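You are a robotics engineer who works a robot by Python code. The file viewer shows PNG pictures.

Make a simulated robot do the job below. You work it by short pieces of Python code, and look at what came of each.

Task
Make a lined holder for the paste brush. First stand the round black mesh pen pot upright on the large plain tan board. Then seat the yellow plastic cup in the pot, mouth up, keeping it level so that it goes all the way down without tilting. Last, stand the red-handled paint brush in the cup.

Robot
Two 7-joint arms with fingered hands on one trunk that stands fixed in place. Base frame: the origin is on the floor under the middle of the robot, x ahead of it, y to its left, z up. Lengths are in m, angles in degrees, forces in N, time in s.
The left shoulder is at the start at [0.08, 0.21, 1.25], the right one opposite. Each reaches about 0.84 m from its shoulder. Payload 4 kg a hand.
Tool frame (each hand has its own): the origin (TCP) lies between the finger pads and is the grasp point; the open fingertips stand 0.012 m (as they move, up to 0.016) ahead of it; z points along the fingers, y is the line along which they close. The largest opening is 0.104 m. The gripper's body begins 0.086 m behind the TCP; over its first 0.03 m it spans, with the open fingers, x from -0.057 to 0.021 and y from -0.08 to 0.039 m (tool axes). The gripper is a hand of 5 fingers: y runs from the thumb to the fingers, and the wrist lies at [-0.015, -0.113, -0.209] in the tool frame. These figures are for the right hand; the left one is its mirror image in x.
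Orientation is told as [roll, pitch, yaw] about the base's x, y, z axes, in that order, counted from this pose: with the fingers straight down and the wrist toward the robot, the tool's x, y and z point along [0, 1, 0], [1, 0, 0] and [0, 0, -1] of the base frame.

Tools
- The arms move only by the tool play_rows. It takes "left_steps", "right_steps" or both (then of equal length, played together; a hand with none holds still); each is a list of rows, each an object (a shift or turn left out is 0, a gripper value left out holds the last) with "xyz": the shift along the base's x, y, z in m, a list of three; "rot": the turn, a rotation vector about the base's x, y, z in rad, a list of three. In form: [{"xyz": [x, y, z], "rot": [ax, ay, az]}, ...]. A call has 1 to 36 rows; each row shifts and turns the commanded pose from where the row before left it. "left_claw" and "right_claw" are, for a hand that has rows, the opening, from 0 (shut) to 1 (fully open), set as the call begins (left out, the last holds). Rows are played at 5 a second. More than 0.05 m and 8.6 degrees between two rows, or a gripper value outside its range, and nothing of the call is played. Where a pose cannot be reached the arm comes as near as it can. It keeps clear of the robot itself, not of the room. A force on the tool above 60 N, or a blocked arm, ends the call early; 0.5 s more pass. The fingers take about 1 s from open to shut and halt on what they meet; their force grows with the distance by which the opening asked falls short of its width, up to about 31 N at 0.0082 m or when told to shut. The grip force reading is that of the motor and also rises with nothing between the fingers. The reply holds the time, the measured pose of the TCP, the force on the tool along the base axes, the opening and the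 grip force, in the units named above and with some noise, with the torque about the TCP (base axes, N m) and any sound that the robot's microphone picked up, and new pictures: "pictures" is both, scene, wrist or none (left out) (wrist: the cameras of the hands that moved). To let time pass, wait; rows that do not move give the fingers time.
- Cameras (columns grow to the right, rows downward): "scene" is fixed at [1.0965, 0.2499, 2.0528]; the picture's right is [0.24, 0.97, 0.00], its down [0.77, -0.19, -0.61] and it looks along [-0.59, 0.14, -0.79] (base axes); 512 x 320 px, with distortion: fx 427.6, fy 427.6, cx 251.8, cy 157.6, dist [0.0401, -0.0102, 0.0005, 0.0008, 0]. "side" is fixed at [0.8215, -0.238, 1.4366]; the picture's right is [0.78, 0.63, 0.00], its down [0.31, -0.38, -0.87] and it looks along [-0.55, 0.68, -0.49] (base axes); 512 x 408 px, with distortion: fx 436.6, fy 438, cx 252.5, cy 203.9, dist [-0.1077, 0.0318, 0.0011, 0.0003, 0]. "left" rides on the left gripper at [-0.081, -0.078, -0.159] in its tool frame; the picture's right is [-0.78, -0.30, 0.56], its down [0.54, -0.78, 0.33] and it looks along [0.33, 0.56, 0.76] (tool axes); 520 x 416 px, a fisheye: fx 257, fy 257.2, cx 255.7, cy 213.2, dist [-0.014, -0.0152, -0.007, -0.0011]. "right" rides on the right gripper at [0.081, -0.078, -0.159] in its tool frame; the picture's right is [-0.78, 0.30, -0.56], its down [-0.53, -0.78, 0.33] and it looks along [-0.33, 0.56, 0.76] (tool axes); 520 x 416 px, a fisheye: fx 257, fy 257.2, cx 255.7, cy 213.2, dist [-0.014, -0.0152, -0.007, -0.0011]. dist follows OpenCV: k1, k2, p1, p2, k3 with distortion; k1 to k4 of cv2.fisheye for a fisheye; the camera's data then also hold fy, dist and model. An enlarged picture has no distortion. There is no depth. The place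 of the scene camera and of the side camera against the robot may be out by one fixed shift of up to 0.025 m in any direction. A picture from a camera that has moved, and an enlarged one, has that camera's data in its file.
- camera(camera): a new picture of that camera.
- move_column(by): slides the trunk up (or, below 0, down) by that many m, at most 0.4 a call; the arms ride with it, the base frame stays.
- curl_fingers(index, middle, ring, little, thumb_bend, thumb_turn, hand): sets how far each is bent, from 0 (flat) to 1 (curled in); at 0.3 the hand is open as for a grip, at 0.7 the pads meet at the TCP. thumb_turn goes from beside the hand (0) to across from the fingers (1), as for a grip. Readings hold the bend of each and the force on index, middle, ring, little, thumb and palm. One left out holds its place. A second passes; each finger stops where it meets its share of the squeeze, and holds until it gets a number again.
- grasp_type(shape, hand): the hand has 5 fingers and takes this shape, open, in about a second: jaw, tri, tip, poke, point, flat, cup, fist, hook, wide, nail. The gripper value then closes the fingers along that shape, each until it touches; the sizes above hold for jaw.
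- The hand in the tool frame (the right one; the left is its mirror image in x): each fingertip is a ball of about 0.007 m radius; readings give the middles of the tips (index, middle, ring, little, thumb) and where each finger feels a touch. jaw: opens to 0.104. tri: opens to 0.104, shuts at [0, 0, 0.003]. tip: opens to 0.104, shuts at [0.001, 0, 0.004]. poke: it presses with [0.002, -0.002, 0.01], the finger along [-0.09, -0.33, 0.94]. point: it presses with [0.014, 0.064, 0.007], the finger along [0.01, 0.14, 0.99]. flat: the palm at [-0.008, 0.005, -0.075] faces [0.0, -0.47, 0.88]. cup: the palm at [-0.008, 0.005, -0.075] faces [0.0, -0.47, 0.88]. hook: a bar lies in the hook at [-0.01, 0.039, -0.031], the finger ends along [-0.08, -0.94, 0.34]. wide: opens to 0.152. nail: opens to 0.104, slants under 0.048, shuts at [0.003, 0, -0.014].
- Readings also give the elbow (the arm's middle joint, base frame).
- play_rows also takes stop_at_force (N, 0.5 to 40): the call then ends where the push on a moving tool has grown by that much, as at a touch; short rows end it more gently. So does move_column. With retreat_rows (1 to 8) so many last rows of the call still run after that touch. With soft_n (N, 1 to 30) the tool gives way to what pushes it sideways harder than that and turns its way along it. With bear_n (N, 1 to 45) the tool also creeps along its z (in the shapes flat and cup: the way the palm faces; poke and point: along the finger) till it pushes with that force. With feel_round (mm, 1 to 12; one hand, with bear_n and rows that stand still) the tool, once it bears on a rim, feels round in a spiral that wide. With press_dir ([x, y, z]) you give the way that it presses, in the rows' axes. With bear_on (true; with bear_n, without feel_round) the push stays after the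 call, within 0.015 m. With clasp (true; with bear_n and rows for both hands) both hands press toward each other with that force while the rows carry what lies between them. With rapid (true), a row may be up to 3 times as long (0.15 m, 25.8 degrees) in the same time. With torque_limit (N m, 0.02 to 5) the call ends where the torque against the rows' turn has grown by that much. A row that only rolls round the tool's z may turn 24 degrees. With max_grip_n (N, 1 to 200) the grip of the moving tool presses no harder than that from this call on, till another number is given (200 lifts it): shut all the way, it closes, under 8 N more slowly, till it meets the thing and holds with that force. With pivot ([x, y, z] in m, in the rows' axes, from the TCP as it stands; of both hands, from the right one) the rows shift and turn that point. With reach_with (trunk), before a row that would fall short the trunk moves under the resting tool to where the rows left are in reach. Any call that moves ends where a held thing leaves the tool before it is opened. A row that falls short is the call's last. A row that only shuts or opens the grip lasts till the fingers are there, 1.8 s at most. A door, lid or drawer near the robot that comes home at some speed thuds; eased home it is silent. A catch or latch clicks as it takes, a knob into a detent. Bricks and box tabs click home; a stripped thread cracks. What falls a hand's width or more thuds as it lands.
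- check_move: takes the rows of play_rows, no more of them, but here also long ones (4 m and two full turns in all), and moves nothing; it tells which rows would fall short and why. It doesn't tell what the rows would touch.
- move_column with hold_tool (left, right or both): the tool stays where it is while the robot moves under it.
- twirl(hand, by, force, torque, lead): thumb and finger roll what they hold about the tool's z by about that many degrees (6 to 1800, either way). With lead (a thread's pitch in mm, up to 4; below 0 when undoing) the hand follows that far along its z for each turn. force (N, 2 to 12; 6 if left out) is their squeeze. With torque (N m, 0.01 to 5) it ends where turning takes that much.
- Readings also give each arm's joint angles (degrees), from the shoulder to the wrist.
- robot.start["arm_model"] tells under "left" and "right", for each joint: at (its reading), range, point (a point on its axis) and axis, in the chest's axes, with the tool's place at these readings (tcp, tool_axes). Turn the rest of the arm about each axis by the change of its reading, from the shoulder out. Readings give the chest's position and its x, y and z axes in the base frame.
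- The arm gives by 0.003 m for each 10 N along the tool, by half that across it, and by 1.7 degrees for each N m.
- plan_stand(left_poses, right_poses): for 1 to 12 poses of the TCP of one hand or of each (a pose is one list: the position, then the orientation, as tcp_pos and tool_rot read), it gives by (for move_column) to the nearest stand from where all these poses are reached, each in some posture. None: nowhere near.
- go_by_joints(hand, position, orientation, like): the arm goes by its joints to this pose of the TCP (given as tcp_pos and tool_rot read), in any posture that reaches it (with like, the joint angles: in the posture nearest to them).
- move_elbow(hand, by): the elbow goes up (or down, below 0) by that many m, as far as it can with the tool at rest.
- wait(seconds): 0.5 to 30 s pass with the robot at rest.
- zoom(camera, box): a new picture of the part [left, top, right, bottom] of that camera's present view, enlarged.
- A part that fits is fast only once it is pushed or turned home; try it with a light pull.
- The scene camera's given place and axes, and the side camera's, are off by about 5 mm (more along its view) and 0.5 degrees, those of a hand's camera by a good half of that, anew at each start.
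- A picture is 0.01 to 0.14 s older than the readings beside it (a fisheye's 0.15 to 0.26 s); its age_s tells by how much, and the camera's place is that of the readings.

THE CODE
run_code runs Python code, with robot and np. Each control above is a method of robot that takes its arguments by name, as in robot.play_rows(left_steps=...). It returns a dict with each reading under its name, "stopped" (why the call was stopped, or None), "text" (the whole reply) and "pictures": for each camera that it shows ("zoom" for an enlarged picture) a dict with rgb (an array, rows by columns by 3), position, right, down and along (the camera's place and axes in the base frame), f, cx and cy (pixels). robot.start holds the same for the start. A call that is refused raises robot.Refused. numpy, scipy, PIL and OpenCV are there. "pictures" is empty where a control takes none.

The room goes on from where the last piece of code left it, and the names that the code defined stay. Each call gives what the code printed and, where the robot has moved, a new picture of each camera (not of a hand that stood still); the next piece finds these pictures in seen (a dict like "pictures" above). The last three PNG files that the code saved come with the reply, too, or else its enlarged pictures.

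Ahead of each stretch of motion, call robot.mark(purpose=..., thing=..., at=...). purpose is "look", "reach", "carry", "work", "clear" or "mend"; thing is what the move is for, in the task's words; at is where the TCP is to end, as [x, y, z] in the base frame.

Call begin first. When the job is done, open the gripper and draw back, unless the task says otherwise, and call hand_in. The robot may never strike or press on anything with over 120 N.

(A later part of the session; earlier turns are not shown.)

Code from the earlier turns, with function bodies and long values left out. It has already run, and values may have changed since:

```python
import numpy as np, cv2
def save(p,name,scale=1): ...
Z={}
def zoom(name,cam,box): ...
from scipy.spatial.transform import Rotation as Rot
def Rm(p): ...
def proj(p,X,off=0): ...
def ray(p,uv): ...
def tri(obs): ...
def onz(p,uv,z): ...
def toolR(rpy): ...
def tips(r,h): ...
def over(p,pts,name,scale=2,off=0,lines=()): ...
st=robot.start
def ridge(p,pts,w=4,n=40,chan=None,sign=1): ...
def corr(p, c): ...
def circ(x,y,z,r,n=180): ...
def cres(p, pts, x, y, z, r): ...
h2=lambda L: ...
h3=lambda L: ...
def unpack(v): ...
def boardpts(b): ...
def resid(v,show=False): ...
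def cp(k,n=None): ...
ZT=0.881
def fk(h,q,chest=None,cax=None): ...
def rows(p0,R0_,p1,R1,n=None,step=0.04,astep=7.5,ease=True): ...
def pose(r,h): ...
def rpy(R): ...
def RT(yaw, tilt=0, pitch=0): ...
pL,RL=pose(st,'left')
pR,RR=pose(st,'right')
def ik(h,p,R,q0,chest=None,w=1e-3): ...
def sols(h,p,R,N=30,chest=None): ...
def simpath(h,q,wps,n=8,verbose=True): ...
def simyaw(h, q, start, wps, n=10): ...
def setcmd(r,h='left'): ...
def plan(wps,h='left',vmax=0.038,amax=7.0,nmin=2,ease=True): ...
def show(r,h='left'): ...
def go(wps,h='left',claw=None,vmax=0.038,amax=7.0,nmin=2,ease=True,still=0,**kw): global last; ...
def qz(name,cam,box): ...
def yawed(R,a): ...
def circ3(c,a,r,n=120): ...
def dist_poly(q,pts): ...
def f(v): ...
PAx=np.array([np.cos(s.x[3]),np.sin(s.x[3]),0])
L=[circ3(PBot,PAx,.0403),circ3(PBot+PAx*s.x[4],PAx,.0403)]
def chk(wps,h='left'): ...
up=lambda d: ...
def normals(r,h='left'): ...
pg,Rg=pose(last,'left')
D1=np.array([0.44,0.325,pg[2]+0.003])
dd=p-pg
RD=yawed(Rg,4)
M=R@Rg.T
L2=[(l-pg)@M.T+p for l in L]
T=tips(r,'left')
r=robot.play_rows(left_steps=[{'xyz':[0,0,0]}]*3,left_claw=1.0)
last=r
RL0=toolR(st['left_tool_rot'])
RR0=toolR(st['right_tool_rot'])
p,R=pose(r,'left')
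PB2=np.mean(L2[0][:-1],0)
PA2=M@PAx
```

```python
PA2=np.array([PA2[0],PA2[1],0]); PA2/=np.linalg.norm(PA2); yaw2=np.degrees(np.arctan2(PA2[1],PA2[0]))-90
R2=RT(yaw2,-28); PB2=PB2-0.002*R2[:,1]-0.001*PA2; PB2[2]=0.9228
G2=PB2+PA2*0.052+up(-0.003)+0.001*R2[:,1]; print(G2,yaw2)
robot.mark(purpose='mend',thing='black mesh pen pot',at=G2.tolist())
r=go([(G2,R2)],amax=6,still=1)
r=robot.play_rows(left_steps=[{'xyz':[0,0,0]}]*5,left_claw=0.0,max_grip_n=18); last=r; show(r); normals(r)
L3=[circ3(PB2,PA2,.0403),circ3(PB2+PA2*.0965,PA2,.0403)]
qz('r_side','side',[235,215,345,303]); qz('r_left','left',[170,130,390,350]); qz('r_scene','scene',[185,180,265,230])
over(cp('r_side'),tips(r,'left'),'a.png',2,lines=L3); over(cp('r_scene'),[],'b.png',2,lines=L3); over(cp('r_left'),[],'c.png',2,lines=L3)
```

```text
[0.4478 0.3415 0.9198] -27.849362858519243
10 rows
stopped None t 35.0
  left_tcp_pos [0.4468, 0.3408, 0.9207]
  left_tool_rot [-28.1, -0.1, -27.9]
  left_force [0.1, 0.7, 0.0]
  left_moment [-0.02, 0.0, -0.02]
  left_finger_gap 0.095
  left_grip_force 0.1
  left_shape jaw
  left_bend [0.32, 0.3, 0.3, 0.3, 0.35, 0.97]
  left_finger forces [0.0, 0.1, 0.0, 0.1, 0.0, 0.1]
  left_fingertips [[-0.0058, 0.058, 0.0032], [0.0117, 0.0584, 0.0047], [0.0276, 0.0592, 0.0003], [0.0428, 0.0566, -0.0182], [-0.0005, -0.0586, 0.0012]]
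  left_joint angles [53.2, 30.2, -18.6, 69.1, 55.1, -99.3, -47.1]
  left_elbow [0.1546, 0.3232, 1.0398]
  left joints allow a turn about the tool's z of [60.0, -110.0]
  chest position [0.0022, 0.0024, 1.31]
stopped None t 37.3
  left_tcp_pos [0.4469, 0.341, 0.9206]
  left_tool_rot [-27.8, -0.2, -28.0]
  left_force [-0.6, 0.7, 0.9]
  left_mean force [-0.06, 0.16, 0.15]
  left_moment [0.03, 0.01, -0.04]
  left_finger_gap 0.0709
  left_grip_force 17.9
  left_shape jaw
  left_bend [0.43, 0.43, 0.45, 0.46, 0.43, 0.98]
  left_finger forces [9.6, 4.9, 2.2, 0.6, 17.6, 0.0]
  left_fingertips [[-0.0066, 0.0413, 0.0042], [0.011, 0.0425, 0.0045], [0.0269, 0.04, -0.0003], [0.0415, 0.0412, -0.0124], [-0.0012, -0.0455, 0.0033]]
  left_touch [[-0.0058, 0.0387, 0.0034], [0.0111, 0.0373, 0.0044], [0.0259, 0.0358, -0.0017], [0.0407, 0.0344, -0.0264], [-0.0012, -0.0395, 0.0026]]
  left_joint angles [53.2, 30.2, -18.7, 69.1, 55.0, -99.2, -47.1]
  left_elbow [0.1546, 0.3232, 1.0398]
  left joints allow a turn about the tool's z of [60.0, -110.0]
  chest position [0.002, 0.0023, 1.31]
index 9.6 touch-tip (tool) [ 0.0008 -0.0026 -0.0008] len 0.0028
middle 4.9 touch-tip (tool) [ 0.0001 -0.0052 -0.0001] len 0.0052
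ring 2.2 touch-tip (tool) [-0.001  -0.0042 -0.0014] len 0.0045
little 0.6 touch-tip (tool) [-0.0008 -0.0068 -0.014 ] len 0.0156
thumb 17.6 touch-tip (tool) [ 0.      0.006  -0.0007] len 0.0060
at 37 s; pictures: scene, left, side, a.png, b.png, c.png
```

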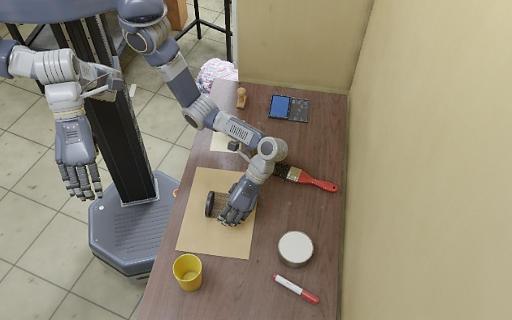

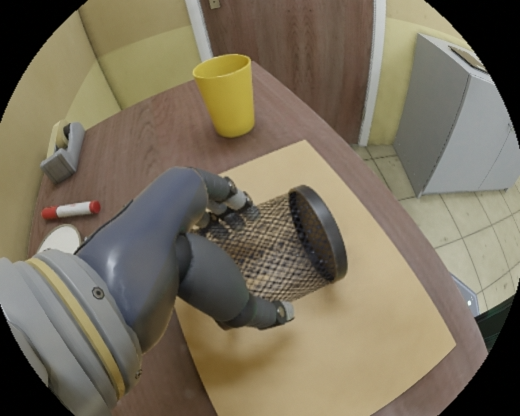

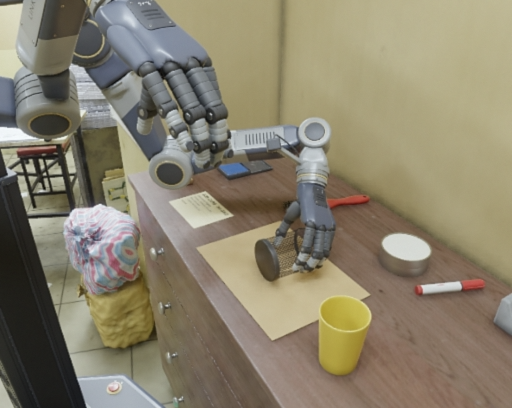

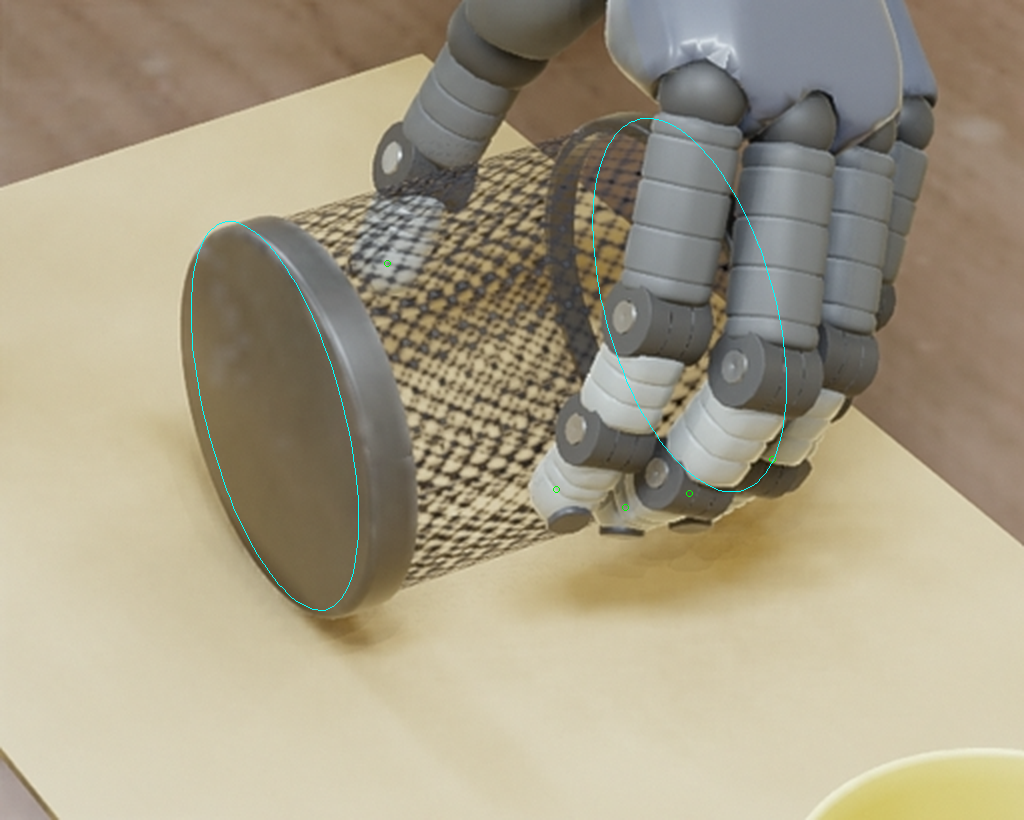

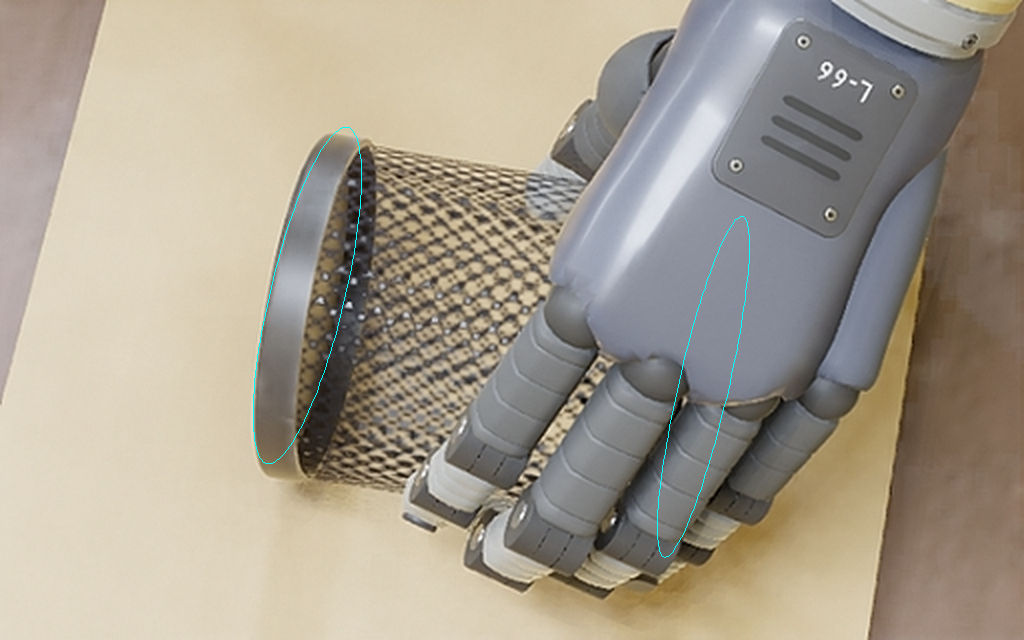

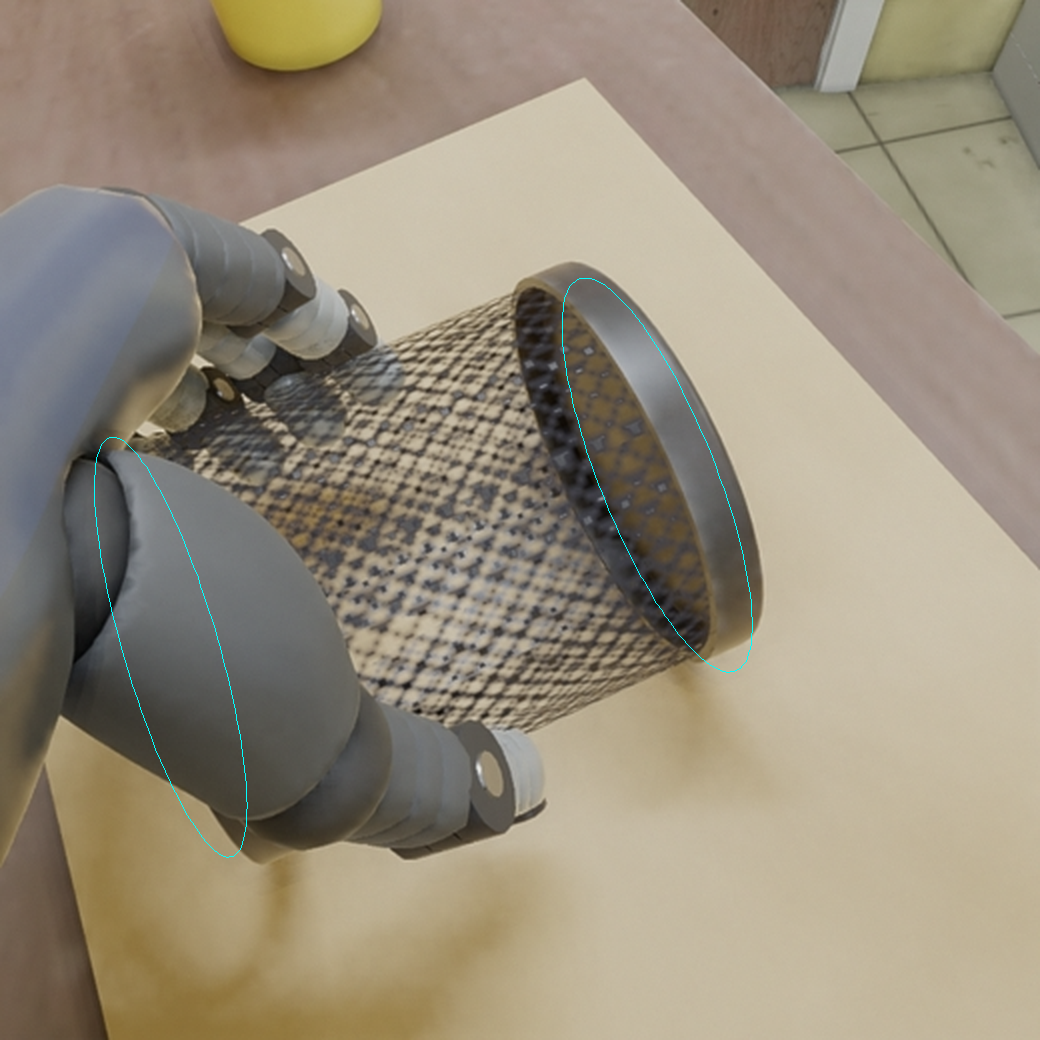

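```python
setcmd(last); pg,Rg=pose(last,'left')
potB=Rg.T@(PB2-pg); potA=Rg.T@PA2
R3=RT(-68,62); PB=np.array([0.445,0.325,0.8828]); G3=PB-R3@potB; print(G3,R3@potA)
robot.mark(purpose='carry',thing='black mesh pen pot',at=G3.tolist())
wps=[(pg+up(0.016),RT(-29,-25)),(np.r_[(pg[:2]+G3[:2])/2,0.963],RT(-45,17)),(G3+up(0.016),R3)]
print(robot.check_move(left_steps=plan(wps,vmax=0.012,amax=5.5))['text'])
r=go(wps,vmax=0.012,amax=5.5,still=1); normals(r)
p,R=pose(r,'left'); b=p+R@potB; a=R@potA
L3=[circ3(b,a,.0403),circ3(b+a*.0965,a,.0403)]
qz('s_side','side',[235,195,345,283]); qz('s_left','left',[170,130,390,350]); qz('s_scene','scene',[180,170,270,226])
over(cp('s_side'),tips(r,'left'),'a.png',2,lines=L3); over(cp('s_scene'),[],'b.png',2,lines=L3); over(cp('s_left'),[],'c.png',2,lines=L3)
```

```text
[0.4473 0.3256 0.9339] [0.0022 0.0037 1.    ]
every row is in reach
left fingertips at the last pose, as now bent (base frame): [[0.464, 0.287, 0.943], [0.471, 0.29, 0.958], [0.474, 0.293, 0.974], [0.472, 0.29, 0.993], [0.433, 0.368, 0.948]]
22 rows
stopped None t 41.9
  left_tcp_pos [0.4473, 0.3258, 0.9503]
  left_tool_rot [61.9, -0.2, -67.7]
  left_force [0.6, -0.4, -0.8]
  left_moment [0.02, 0.02, 0.03]
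  left_finger_gap 0.0714
  left_grip_force 18.1
  left_shape jaw
  left_bend [0.43, 0.43, 0.45, 0.47, 0.43, 0.99]
  left_finger forces [8.8, 5.3, 2.4, 0.9, 17.5, 0.1]
  left_fingertips [[-0.0066, 0.0413, 0.0042], [0.011, 0.0425, 0.0045], [0.0278, 0.0403, 0.0002], [0.0428, 0.0399, -0.0126], [-0.0012, -0.0455, 0.0033]]
  left_touch [[-0.0061, 0.0378, 0.0036], [0.0114, 0.0373, 0.0035], [0.0257, 0.0359, -0.0019], [0.0431, 0.0346, -0.0182], [0.0003, -0.0398, 0.0022]]
  left_joint angles [63.8, -11.7, -16.5, 105.7, 61.4, -69.8, -148.4]
  left_elbow [0.0409, 0.1382, 1.0195]
  left joints allow a turn about the tool's z of [100.0, -110.0]
  chest position [0.0022, 0.0019, 1.3089]
index 8.8 touch-tip (tool) [ 0.0005 -0.0035 -0.0006] len 0.0036
middle 5.3 touch-tip (tool) [ 0.0004 -0.0052 -0.001 ] len 0.0053
ring 2.4 touch-tip (tool) [-0.0021 -0.0044 -0.0021] len 0.0053
little 0.9 touch-tip (tool) [ 0.0003 -0.0053 -0.0056] len 0.0077
thumb 17.5 touch-tip (tool) [ 0.0015  0.0057 -0.0011] len 0.0060
at 42 s; pictures: scene, left, side, a.png, b.png, c.png
```

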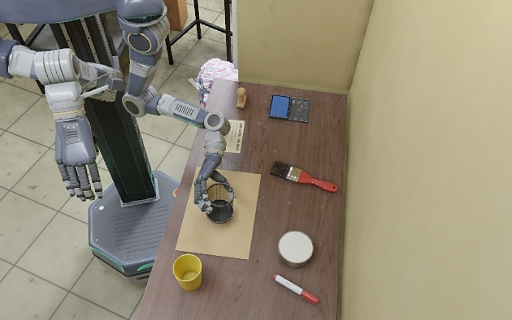

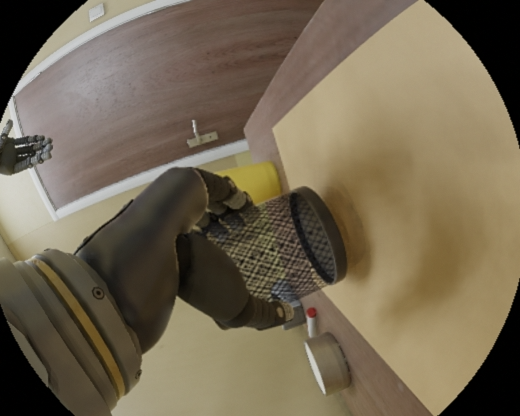

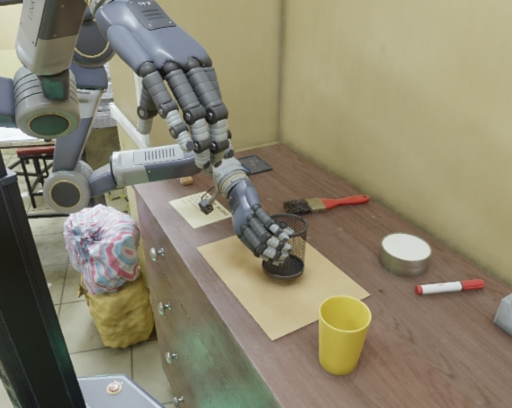

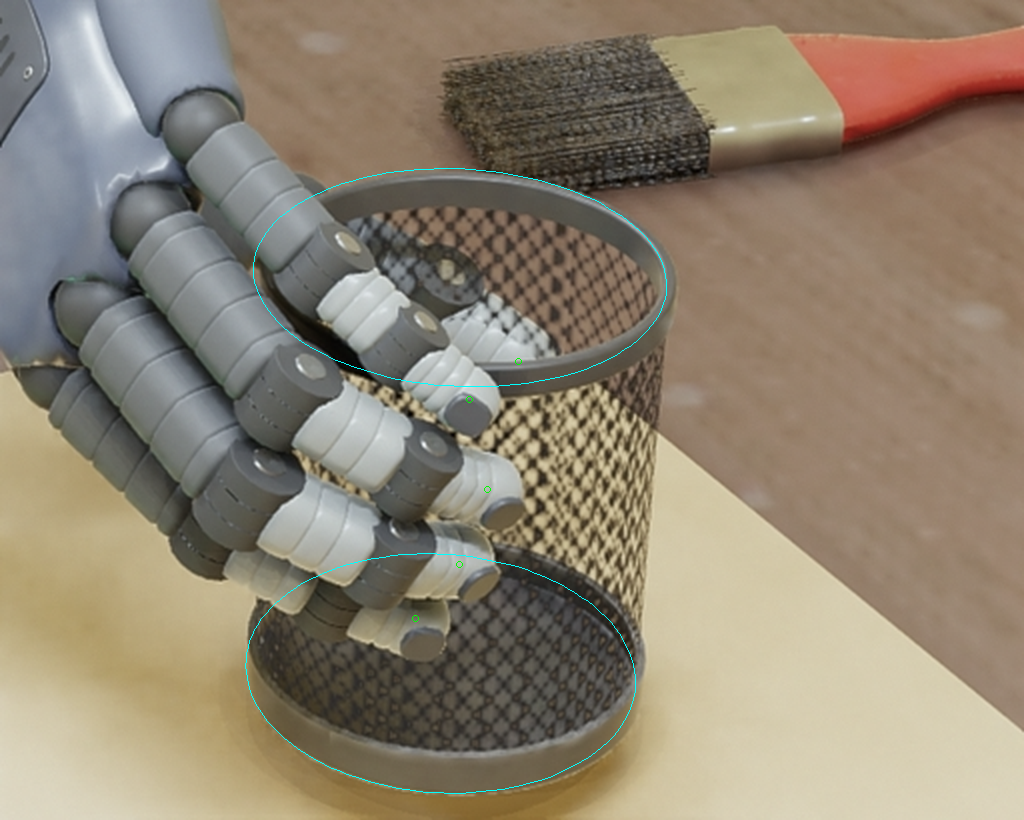

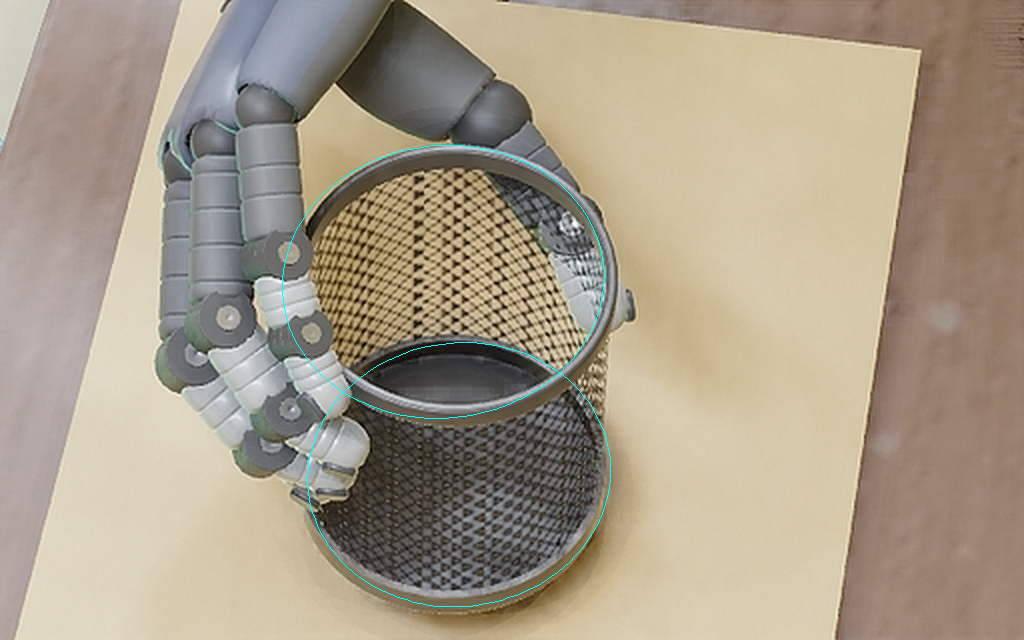

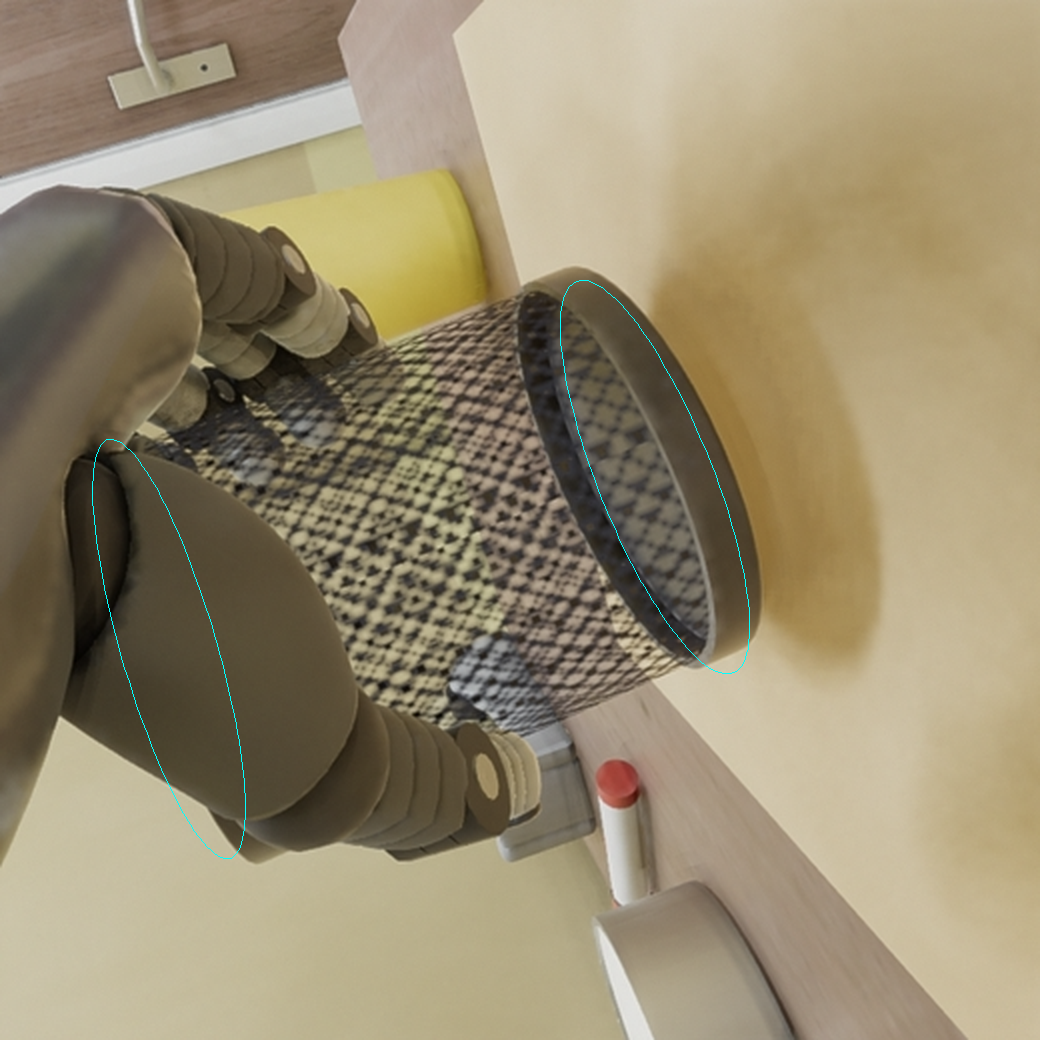

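```python
setcmd(last); p,R=pose(last,'left')
R3c=Rot.from_rotvec(np.radians(2.2)*np.cross([0,0,1],R[:,1])).as_matrix()@R
r=go([(p+up(-0.011),R3c)],vmax=0.006,nmin=3)
r=go([(p+up(-0.022),R3c)],vmax=0.002,ease=False,stop_at_force=2.0); normals(r)
qz('t_side','side',[235,205,345,293]); qz('t_left','left',[170,130,390,350])
L3=[circ(.445,.325,.8828,.0403),circ(.445,.325,.8828+.0965,.0403)]
over(cp('t_side'),[],'a.png',2,lines=L3); over(cp('t_left'),[],'c.png',2,lines=L3)
```

```text
4 rows
stopped None t 43.0
  left_tcp_pos [0.4479, 0.3247, 0.9397]
  left_tool_rot [62.0, 1.9, -67.7]
  left_force [0.2, -0.3, -1.5]
  left_moment [0.0, -0.02, -0.04]
  left_finger_gap 0.0714
  left_grip_force 17.7
  left_shape jaw
  left_bend [0.43, 0.43, 0.45, 0.47, 0.43, 0.99]
  left_finger forces [8.8, 5.2, 2.1, 0.9, 17.3, 0.1]
  left_fingertips [[-0.0066, 0.0413, 0.0042], [0.011, 0.0425, 0.0045], [0.0278, 0.0403, 0.0002], [0.0428, 0.0399, -0.0126], [-0.0012, -0.0455, 0.0033]]
  left_touch [[-0.006, 0.0376, 0.0043], [0.0104, 0.0375, 0.0042], [0.0261, 0.0353, -0.0023], [0.0434, 0.0335, -0.0171], [-0.0004, -0.0395, 0.0026]]
  left_joint angles [66.6, -12.6, -19.3, 104.7, 59.7, -68.8, -151.0]
  left_elbow [0.0392, 0.1334, 1.0218]
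  left joints allow a turn about the tool's z of [100.0, -110.0]
  chest position [0.0022, 0.0018, 1.3086]
6 rows
stopped stopped in row 4 (left hand): the force on the tool changed by as much as was asked; the commanded pose now lies on the row's line, as far along as the tool got t 44.3
  left_tcp_pos [0.4478, 0.3257, 0.936]
  left_tool_rot [62.0, 1.9, -67.6]
  left_force [-0.8, 0.0, 0.3]
  left_moment [0.05, 0.0, -0.02]
  left_finger_gap 0.0715
  left_grip_force 18.1
  left_shape jaw
  left_bend [0.43, 0.43, 0.45, 0.46, 0.43, 0.99]
  left_finger forces [8.4, 4.7, 2.3, 2.0, 17.3, 0.0]
  left_fingertips [[-0.0067, 0.0423, 0.0046], [0.011, 0.0425, 0.0045], [0.0281, 0.04, 0.0014], [0.0425, 0.0402, -0.0121], [0.0, -0.0451, 0.0028]]
  left_touch [[-0.0073, 0.0385, 0.0042], [0.011, 0.0371, 0.0034], [0.0256, 0.0359, -0.0011], [0.0433, 0.0353, -0.0191], [-0.0003, -0.0391, 0.003]]
  left_joint angles [66.4, -12.6, -19.1, 104.3, 59.8, -68.7, -151.4]
  left_elbow [0.0407, 0.1338, 1.0186]
  left joints allow a turn about the tool's z of [100.0, -110.0]
  chest position [0.0021, 0.0018, 1.3086]
  * stopped in row 4 (left hand) the force on the tool changed by as much as was asked; the commanded pose now lies on the row's line, as far along as the tool got
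index 8.4 touch-tip (tool) [-0.0006 -0.0038 -0.0004] len 0.0039
middle 4.7 touch-tip (tool) [ 0.     -0.0054 -0.0011] len 0.0055
ring 2.3 touch-tip (tool) [-0.0025 -0.0041 -0.0025] len 0.0054
little 2.0 touch-tip (tool) [ 0.0008 -0.0049 -0.007 ] len 0.0086
thumb 17.3 touch-tip (tool) [-0.0003  0.006   0.0002] len 0.0060
at 44 s; pictures: scene, left, side, a.png, c.png
```

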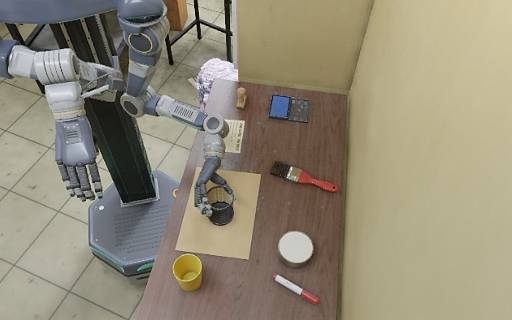

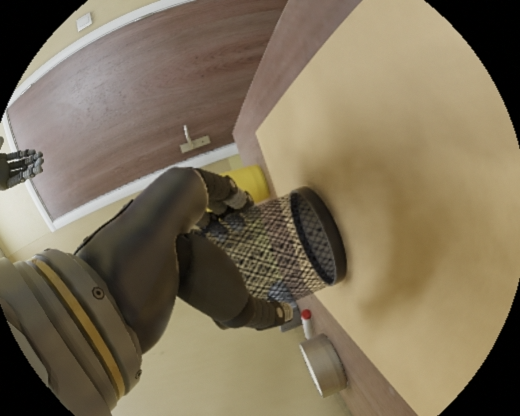

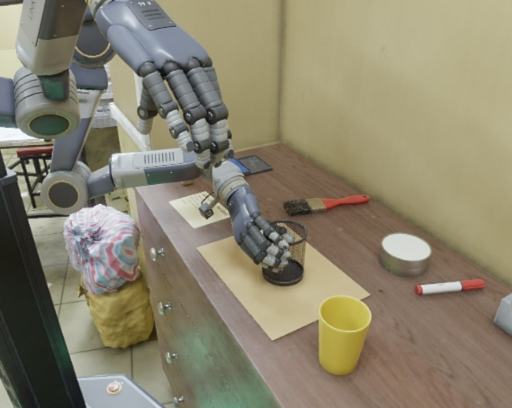

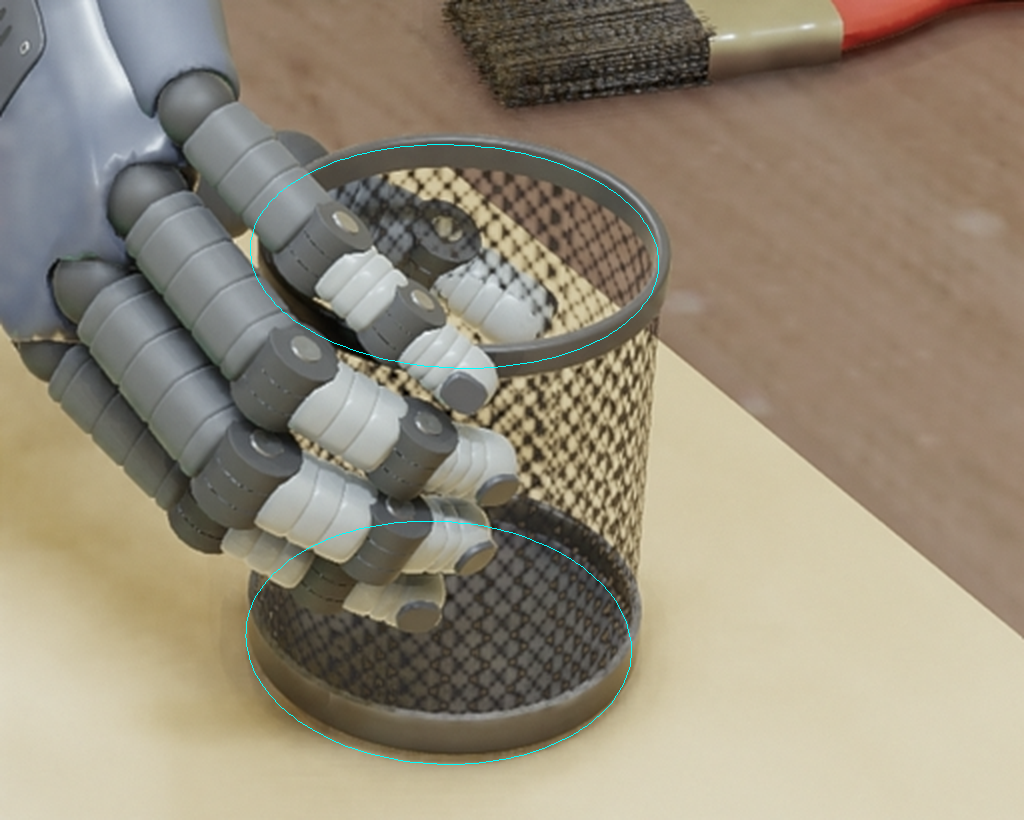

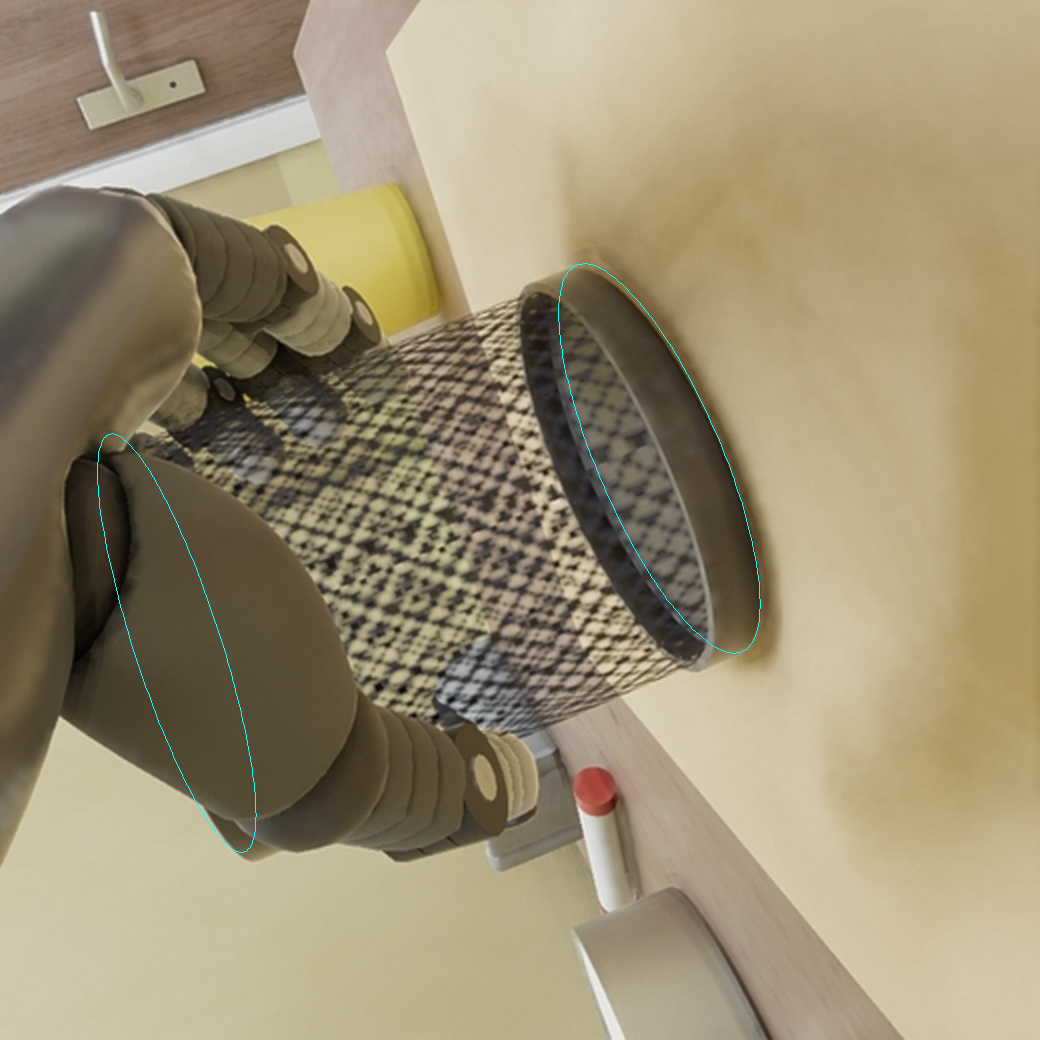

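```python
p,R=pose(last,'left')
robot.mark(purpose='clear',thing='black mesh pen pot',at=(p+up(0.07)).tolist())
r=robot.play_rows(left_steps=[{'xyz':[0,0,0]}]*3,left_claw=1.0); last=r; show(r); setcmd(r)
assert r['left_grip_force']<0.5 and r['left_fingertips'][0][1]>0.054
p,R=pose(r,'left')
CUP=np.array([0.6341,0.2058,0.981]); Rc=RT(-28,0)
Gc=CUP-0.002*Rc[:,0]+up(-0.005)
robot.mark(purpose='reach',thing='yellow plastic cup',at=Gc.tolist())
wps=[(p+up(0.072)-0.01*np.array([R[0,2],R[1,2],0]),RT(-67,60)),(np.array([0.56,0.255,1.045]),RT(-42,22)),(Gc+up(0.04),Rc)]
print(robot.check_move(left_steps=plan(wps,vmax=0.028,amax=6))['text'])
r=go(wps,vmax=0.028,amax=6,still=1)
r2=r; T=tips(r,'left')
qz('c_side','side',[285,255,405,385]); qz('c_left','left',[190,140,410,360]); qz('c_scene','scene',[150,235,240,295])
Lc=[circ(.6341,.2058,.981,.0359),circ(.6341,.2058,ZT+.003,.029)]
over(cp('c_side'),T,'a.png',2,lines=Lc); over(cp('c_scene'),T,'b.png',2,lines=Lc); over(cp('c_left'),T,'c.png',2,lines=Lc)
```

```text
stopped None t 45.9
  left_tcp_pos [0.4478, 0.3256, 0.936]
  left_tool_rot [62.0, 1.8, -67.6]
  left_force [-0.3, -0.6, 0.9]
  left_mean force [0.04, -0.04, 0.03]
  left_moment [-0.02, 0.0, -0.01]
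  left_finger_gap 0.1041
  left_grip_force 0.0
  left_shape jaw
  left_bend [0.3, 0.3, 0.3, 0.32, 0.3, 0.97]
  left_finger forces [0.0, 0.0, 0.0, 0.0, 0.0, 0.0]
  left_fingertips [[-0.006, 0.0591, 0.003], [0.0117, 0.0581, 0.0034], [0.0281, 0.0588, 0.0013], [0.0435, 0.0567, -0.0185], [-0.0003, -0.06, 0.0023]]
  left_joint angles [66.5, -12.6, -19.1, 104.3, 59.9, -68.7, -151.4]
  left_elbow [0.0407, 0.1338, 1.0186]
  left joints allow a turn about the tool's z of [100.0, -110.0]
  chest position [0.0021, 0.0017, 1.3086]
every row is in reach
left fingertips at the last pose, as now bent (base frame): [[0.682, 0.171, 1.014], [0.69, 0.186, 1.013], [0.698, 0.201, 1.016], [0.702, 0.215, 1.035], [0.579, 0.232, 1.015]]
18 rows
stopped None t 49.6
  left_tcp_pos [0.6321, 0.2033, 1.0164]
  left_tool_rot [-0.1, 0.2, -28.3]
  left_force [-0.5, 0.1, 0.2]
  left_moment [0.01, -0.04, 0.01]
  left_finger_gap 0.1041
  left_grip_force 0.1
  left_shape jaw
  left_bend [0.3, 0.3, 0.3, 0.32, 0.3, 0.97]
  left_finger forces [0.0, 0.0, 0.0, 0.1, 0.0, 0.1]
  left_fingertips [[-0.006, 0.0591, 0.003], [0.0117, 0.0581, 0.0034], [0.0281, 0.0588, 0.0013], [0.0435, 0.0567, -0.0185], [-0.0003, -0.06, 0.0023]]
  left_joint angles [22.2, 47.4, -25.9, 70.2, 34.9, -78.9, -22.4]
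  left_elbow [0.2708, 0.296, 1.0923]
  left joints allow a turn about the tool's z of [70.0, -140.0]
  chest position [0.0039, 0.0007, 1.3088]
at 50 s; pictures: scene, left, side, a.png, b.png, c.png
```

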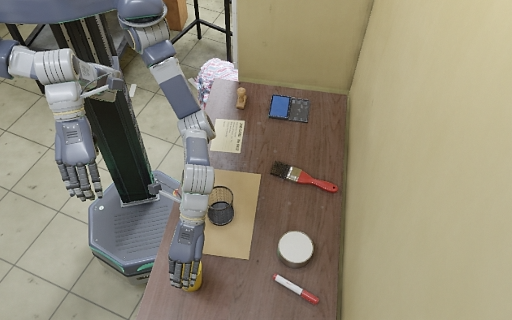

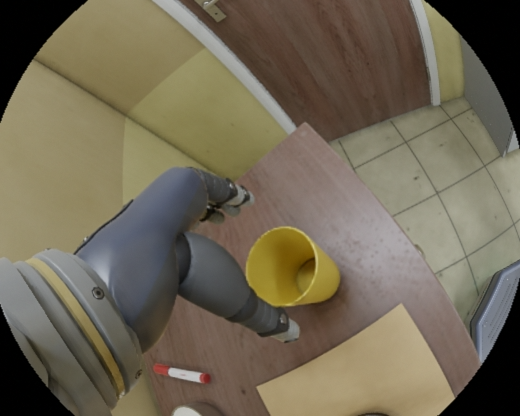

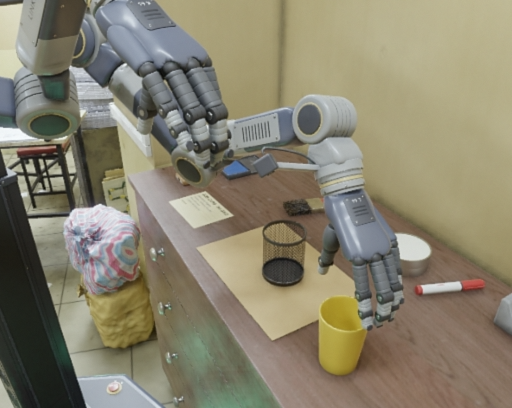

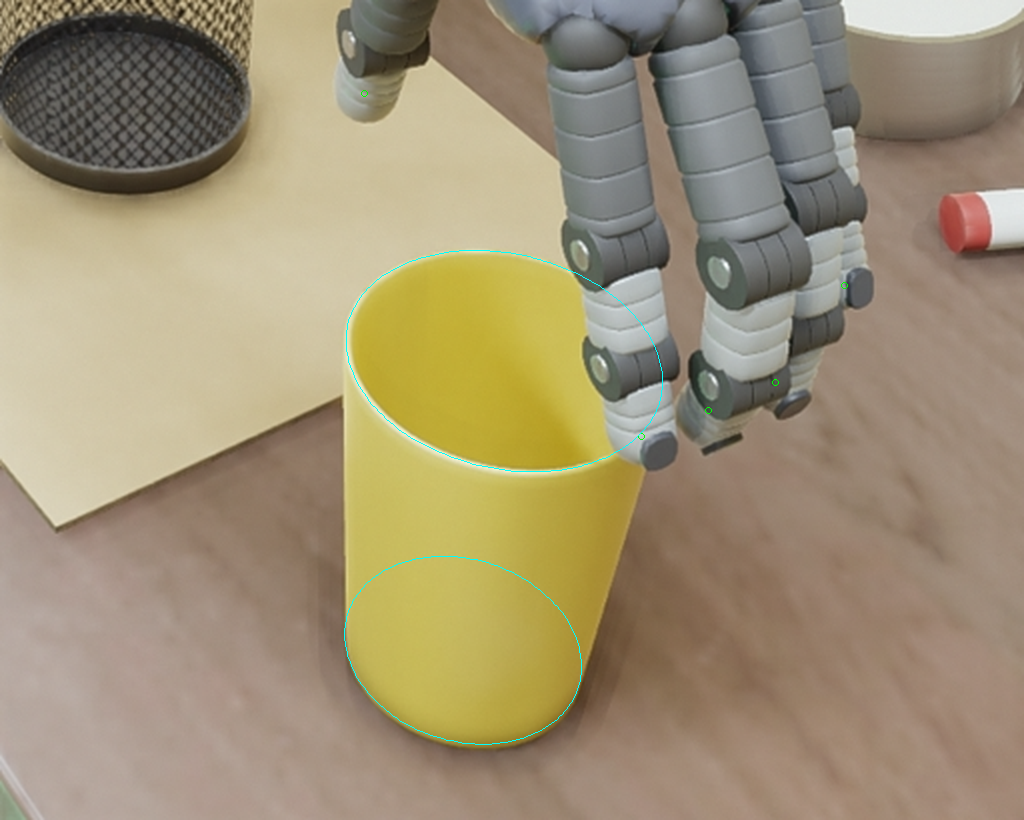

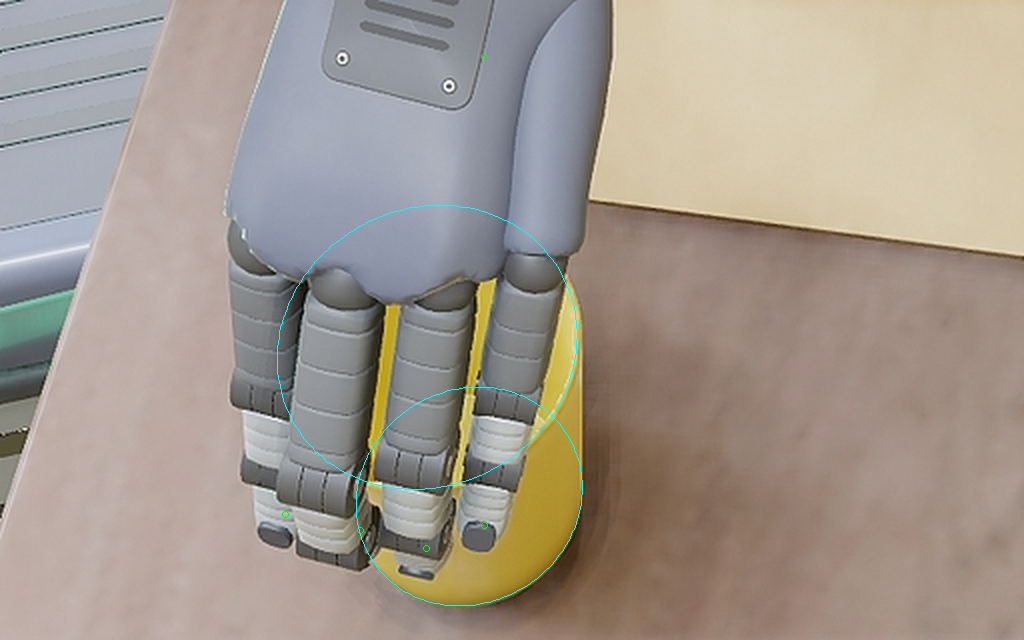

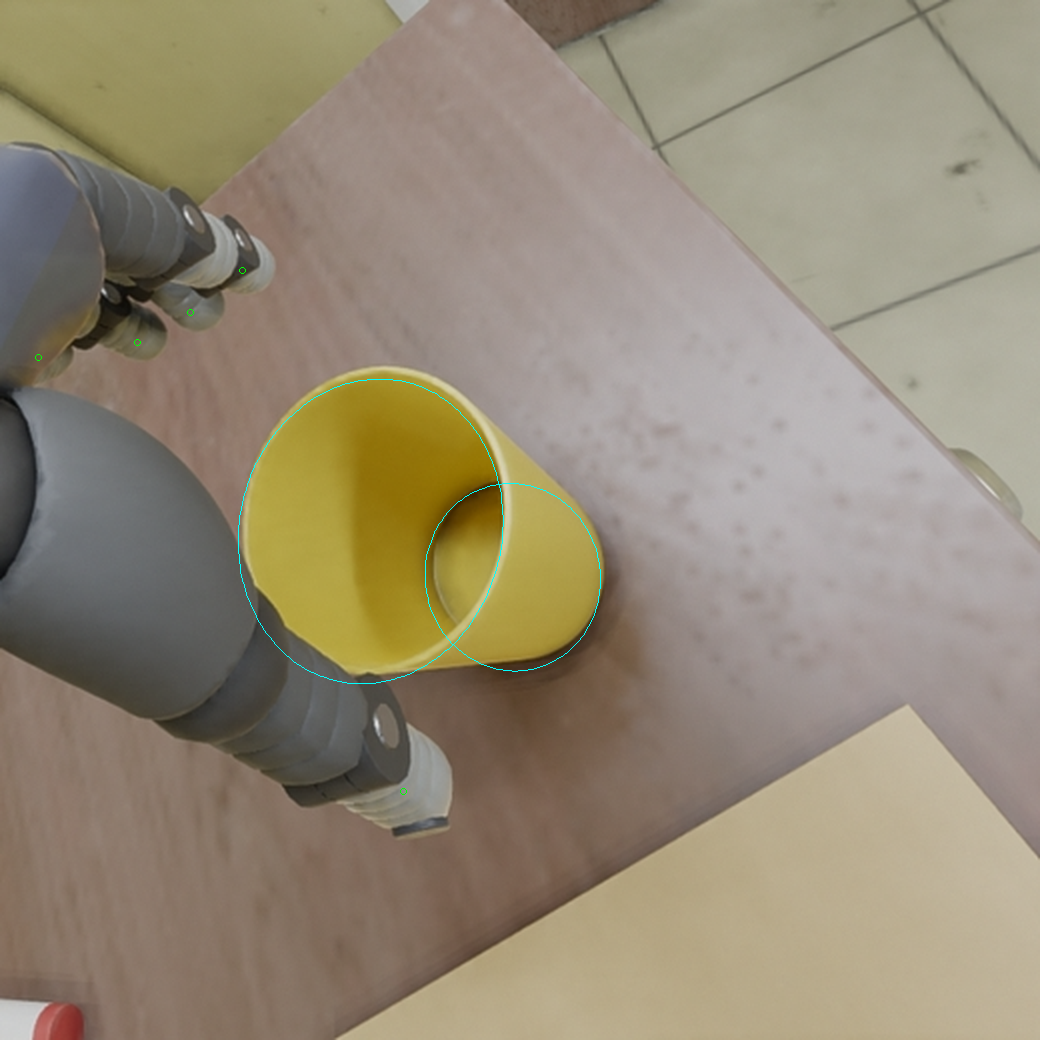

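```python
qz('pot3_side','side',[240,215,330,290]); qz('pot3_scene','scene',[185,180,265,230])
L3=[circ(.446,.327,.8828,.0403),circ(.446,.327,.8828+.0965,.0405),circ(.446,.327,.8828+.0965,.0373)]
over(cp('pot3_side'),[],'a.png',2,lines=L3); over(cp('pot3_scene'),[],'b.png',3,lines=L3)
save(Z['pot3_side'],'c.png',2)
```

```text
at 50 s; pictures: a.png, b.png, c.png
```

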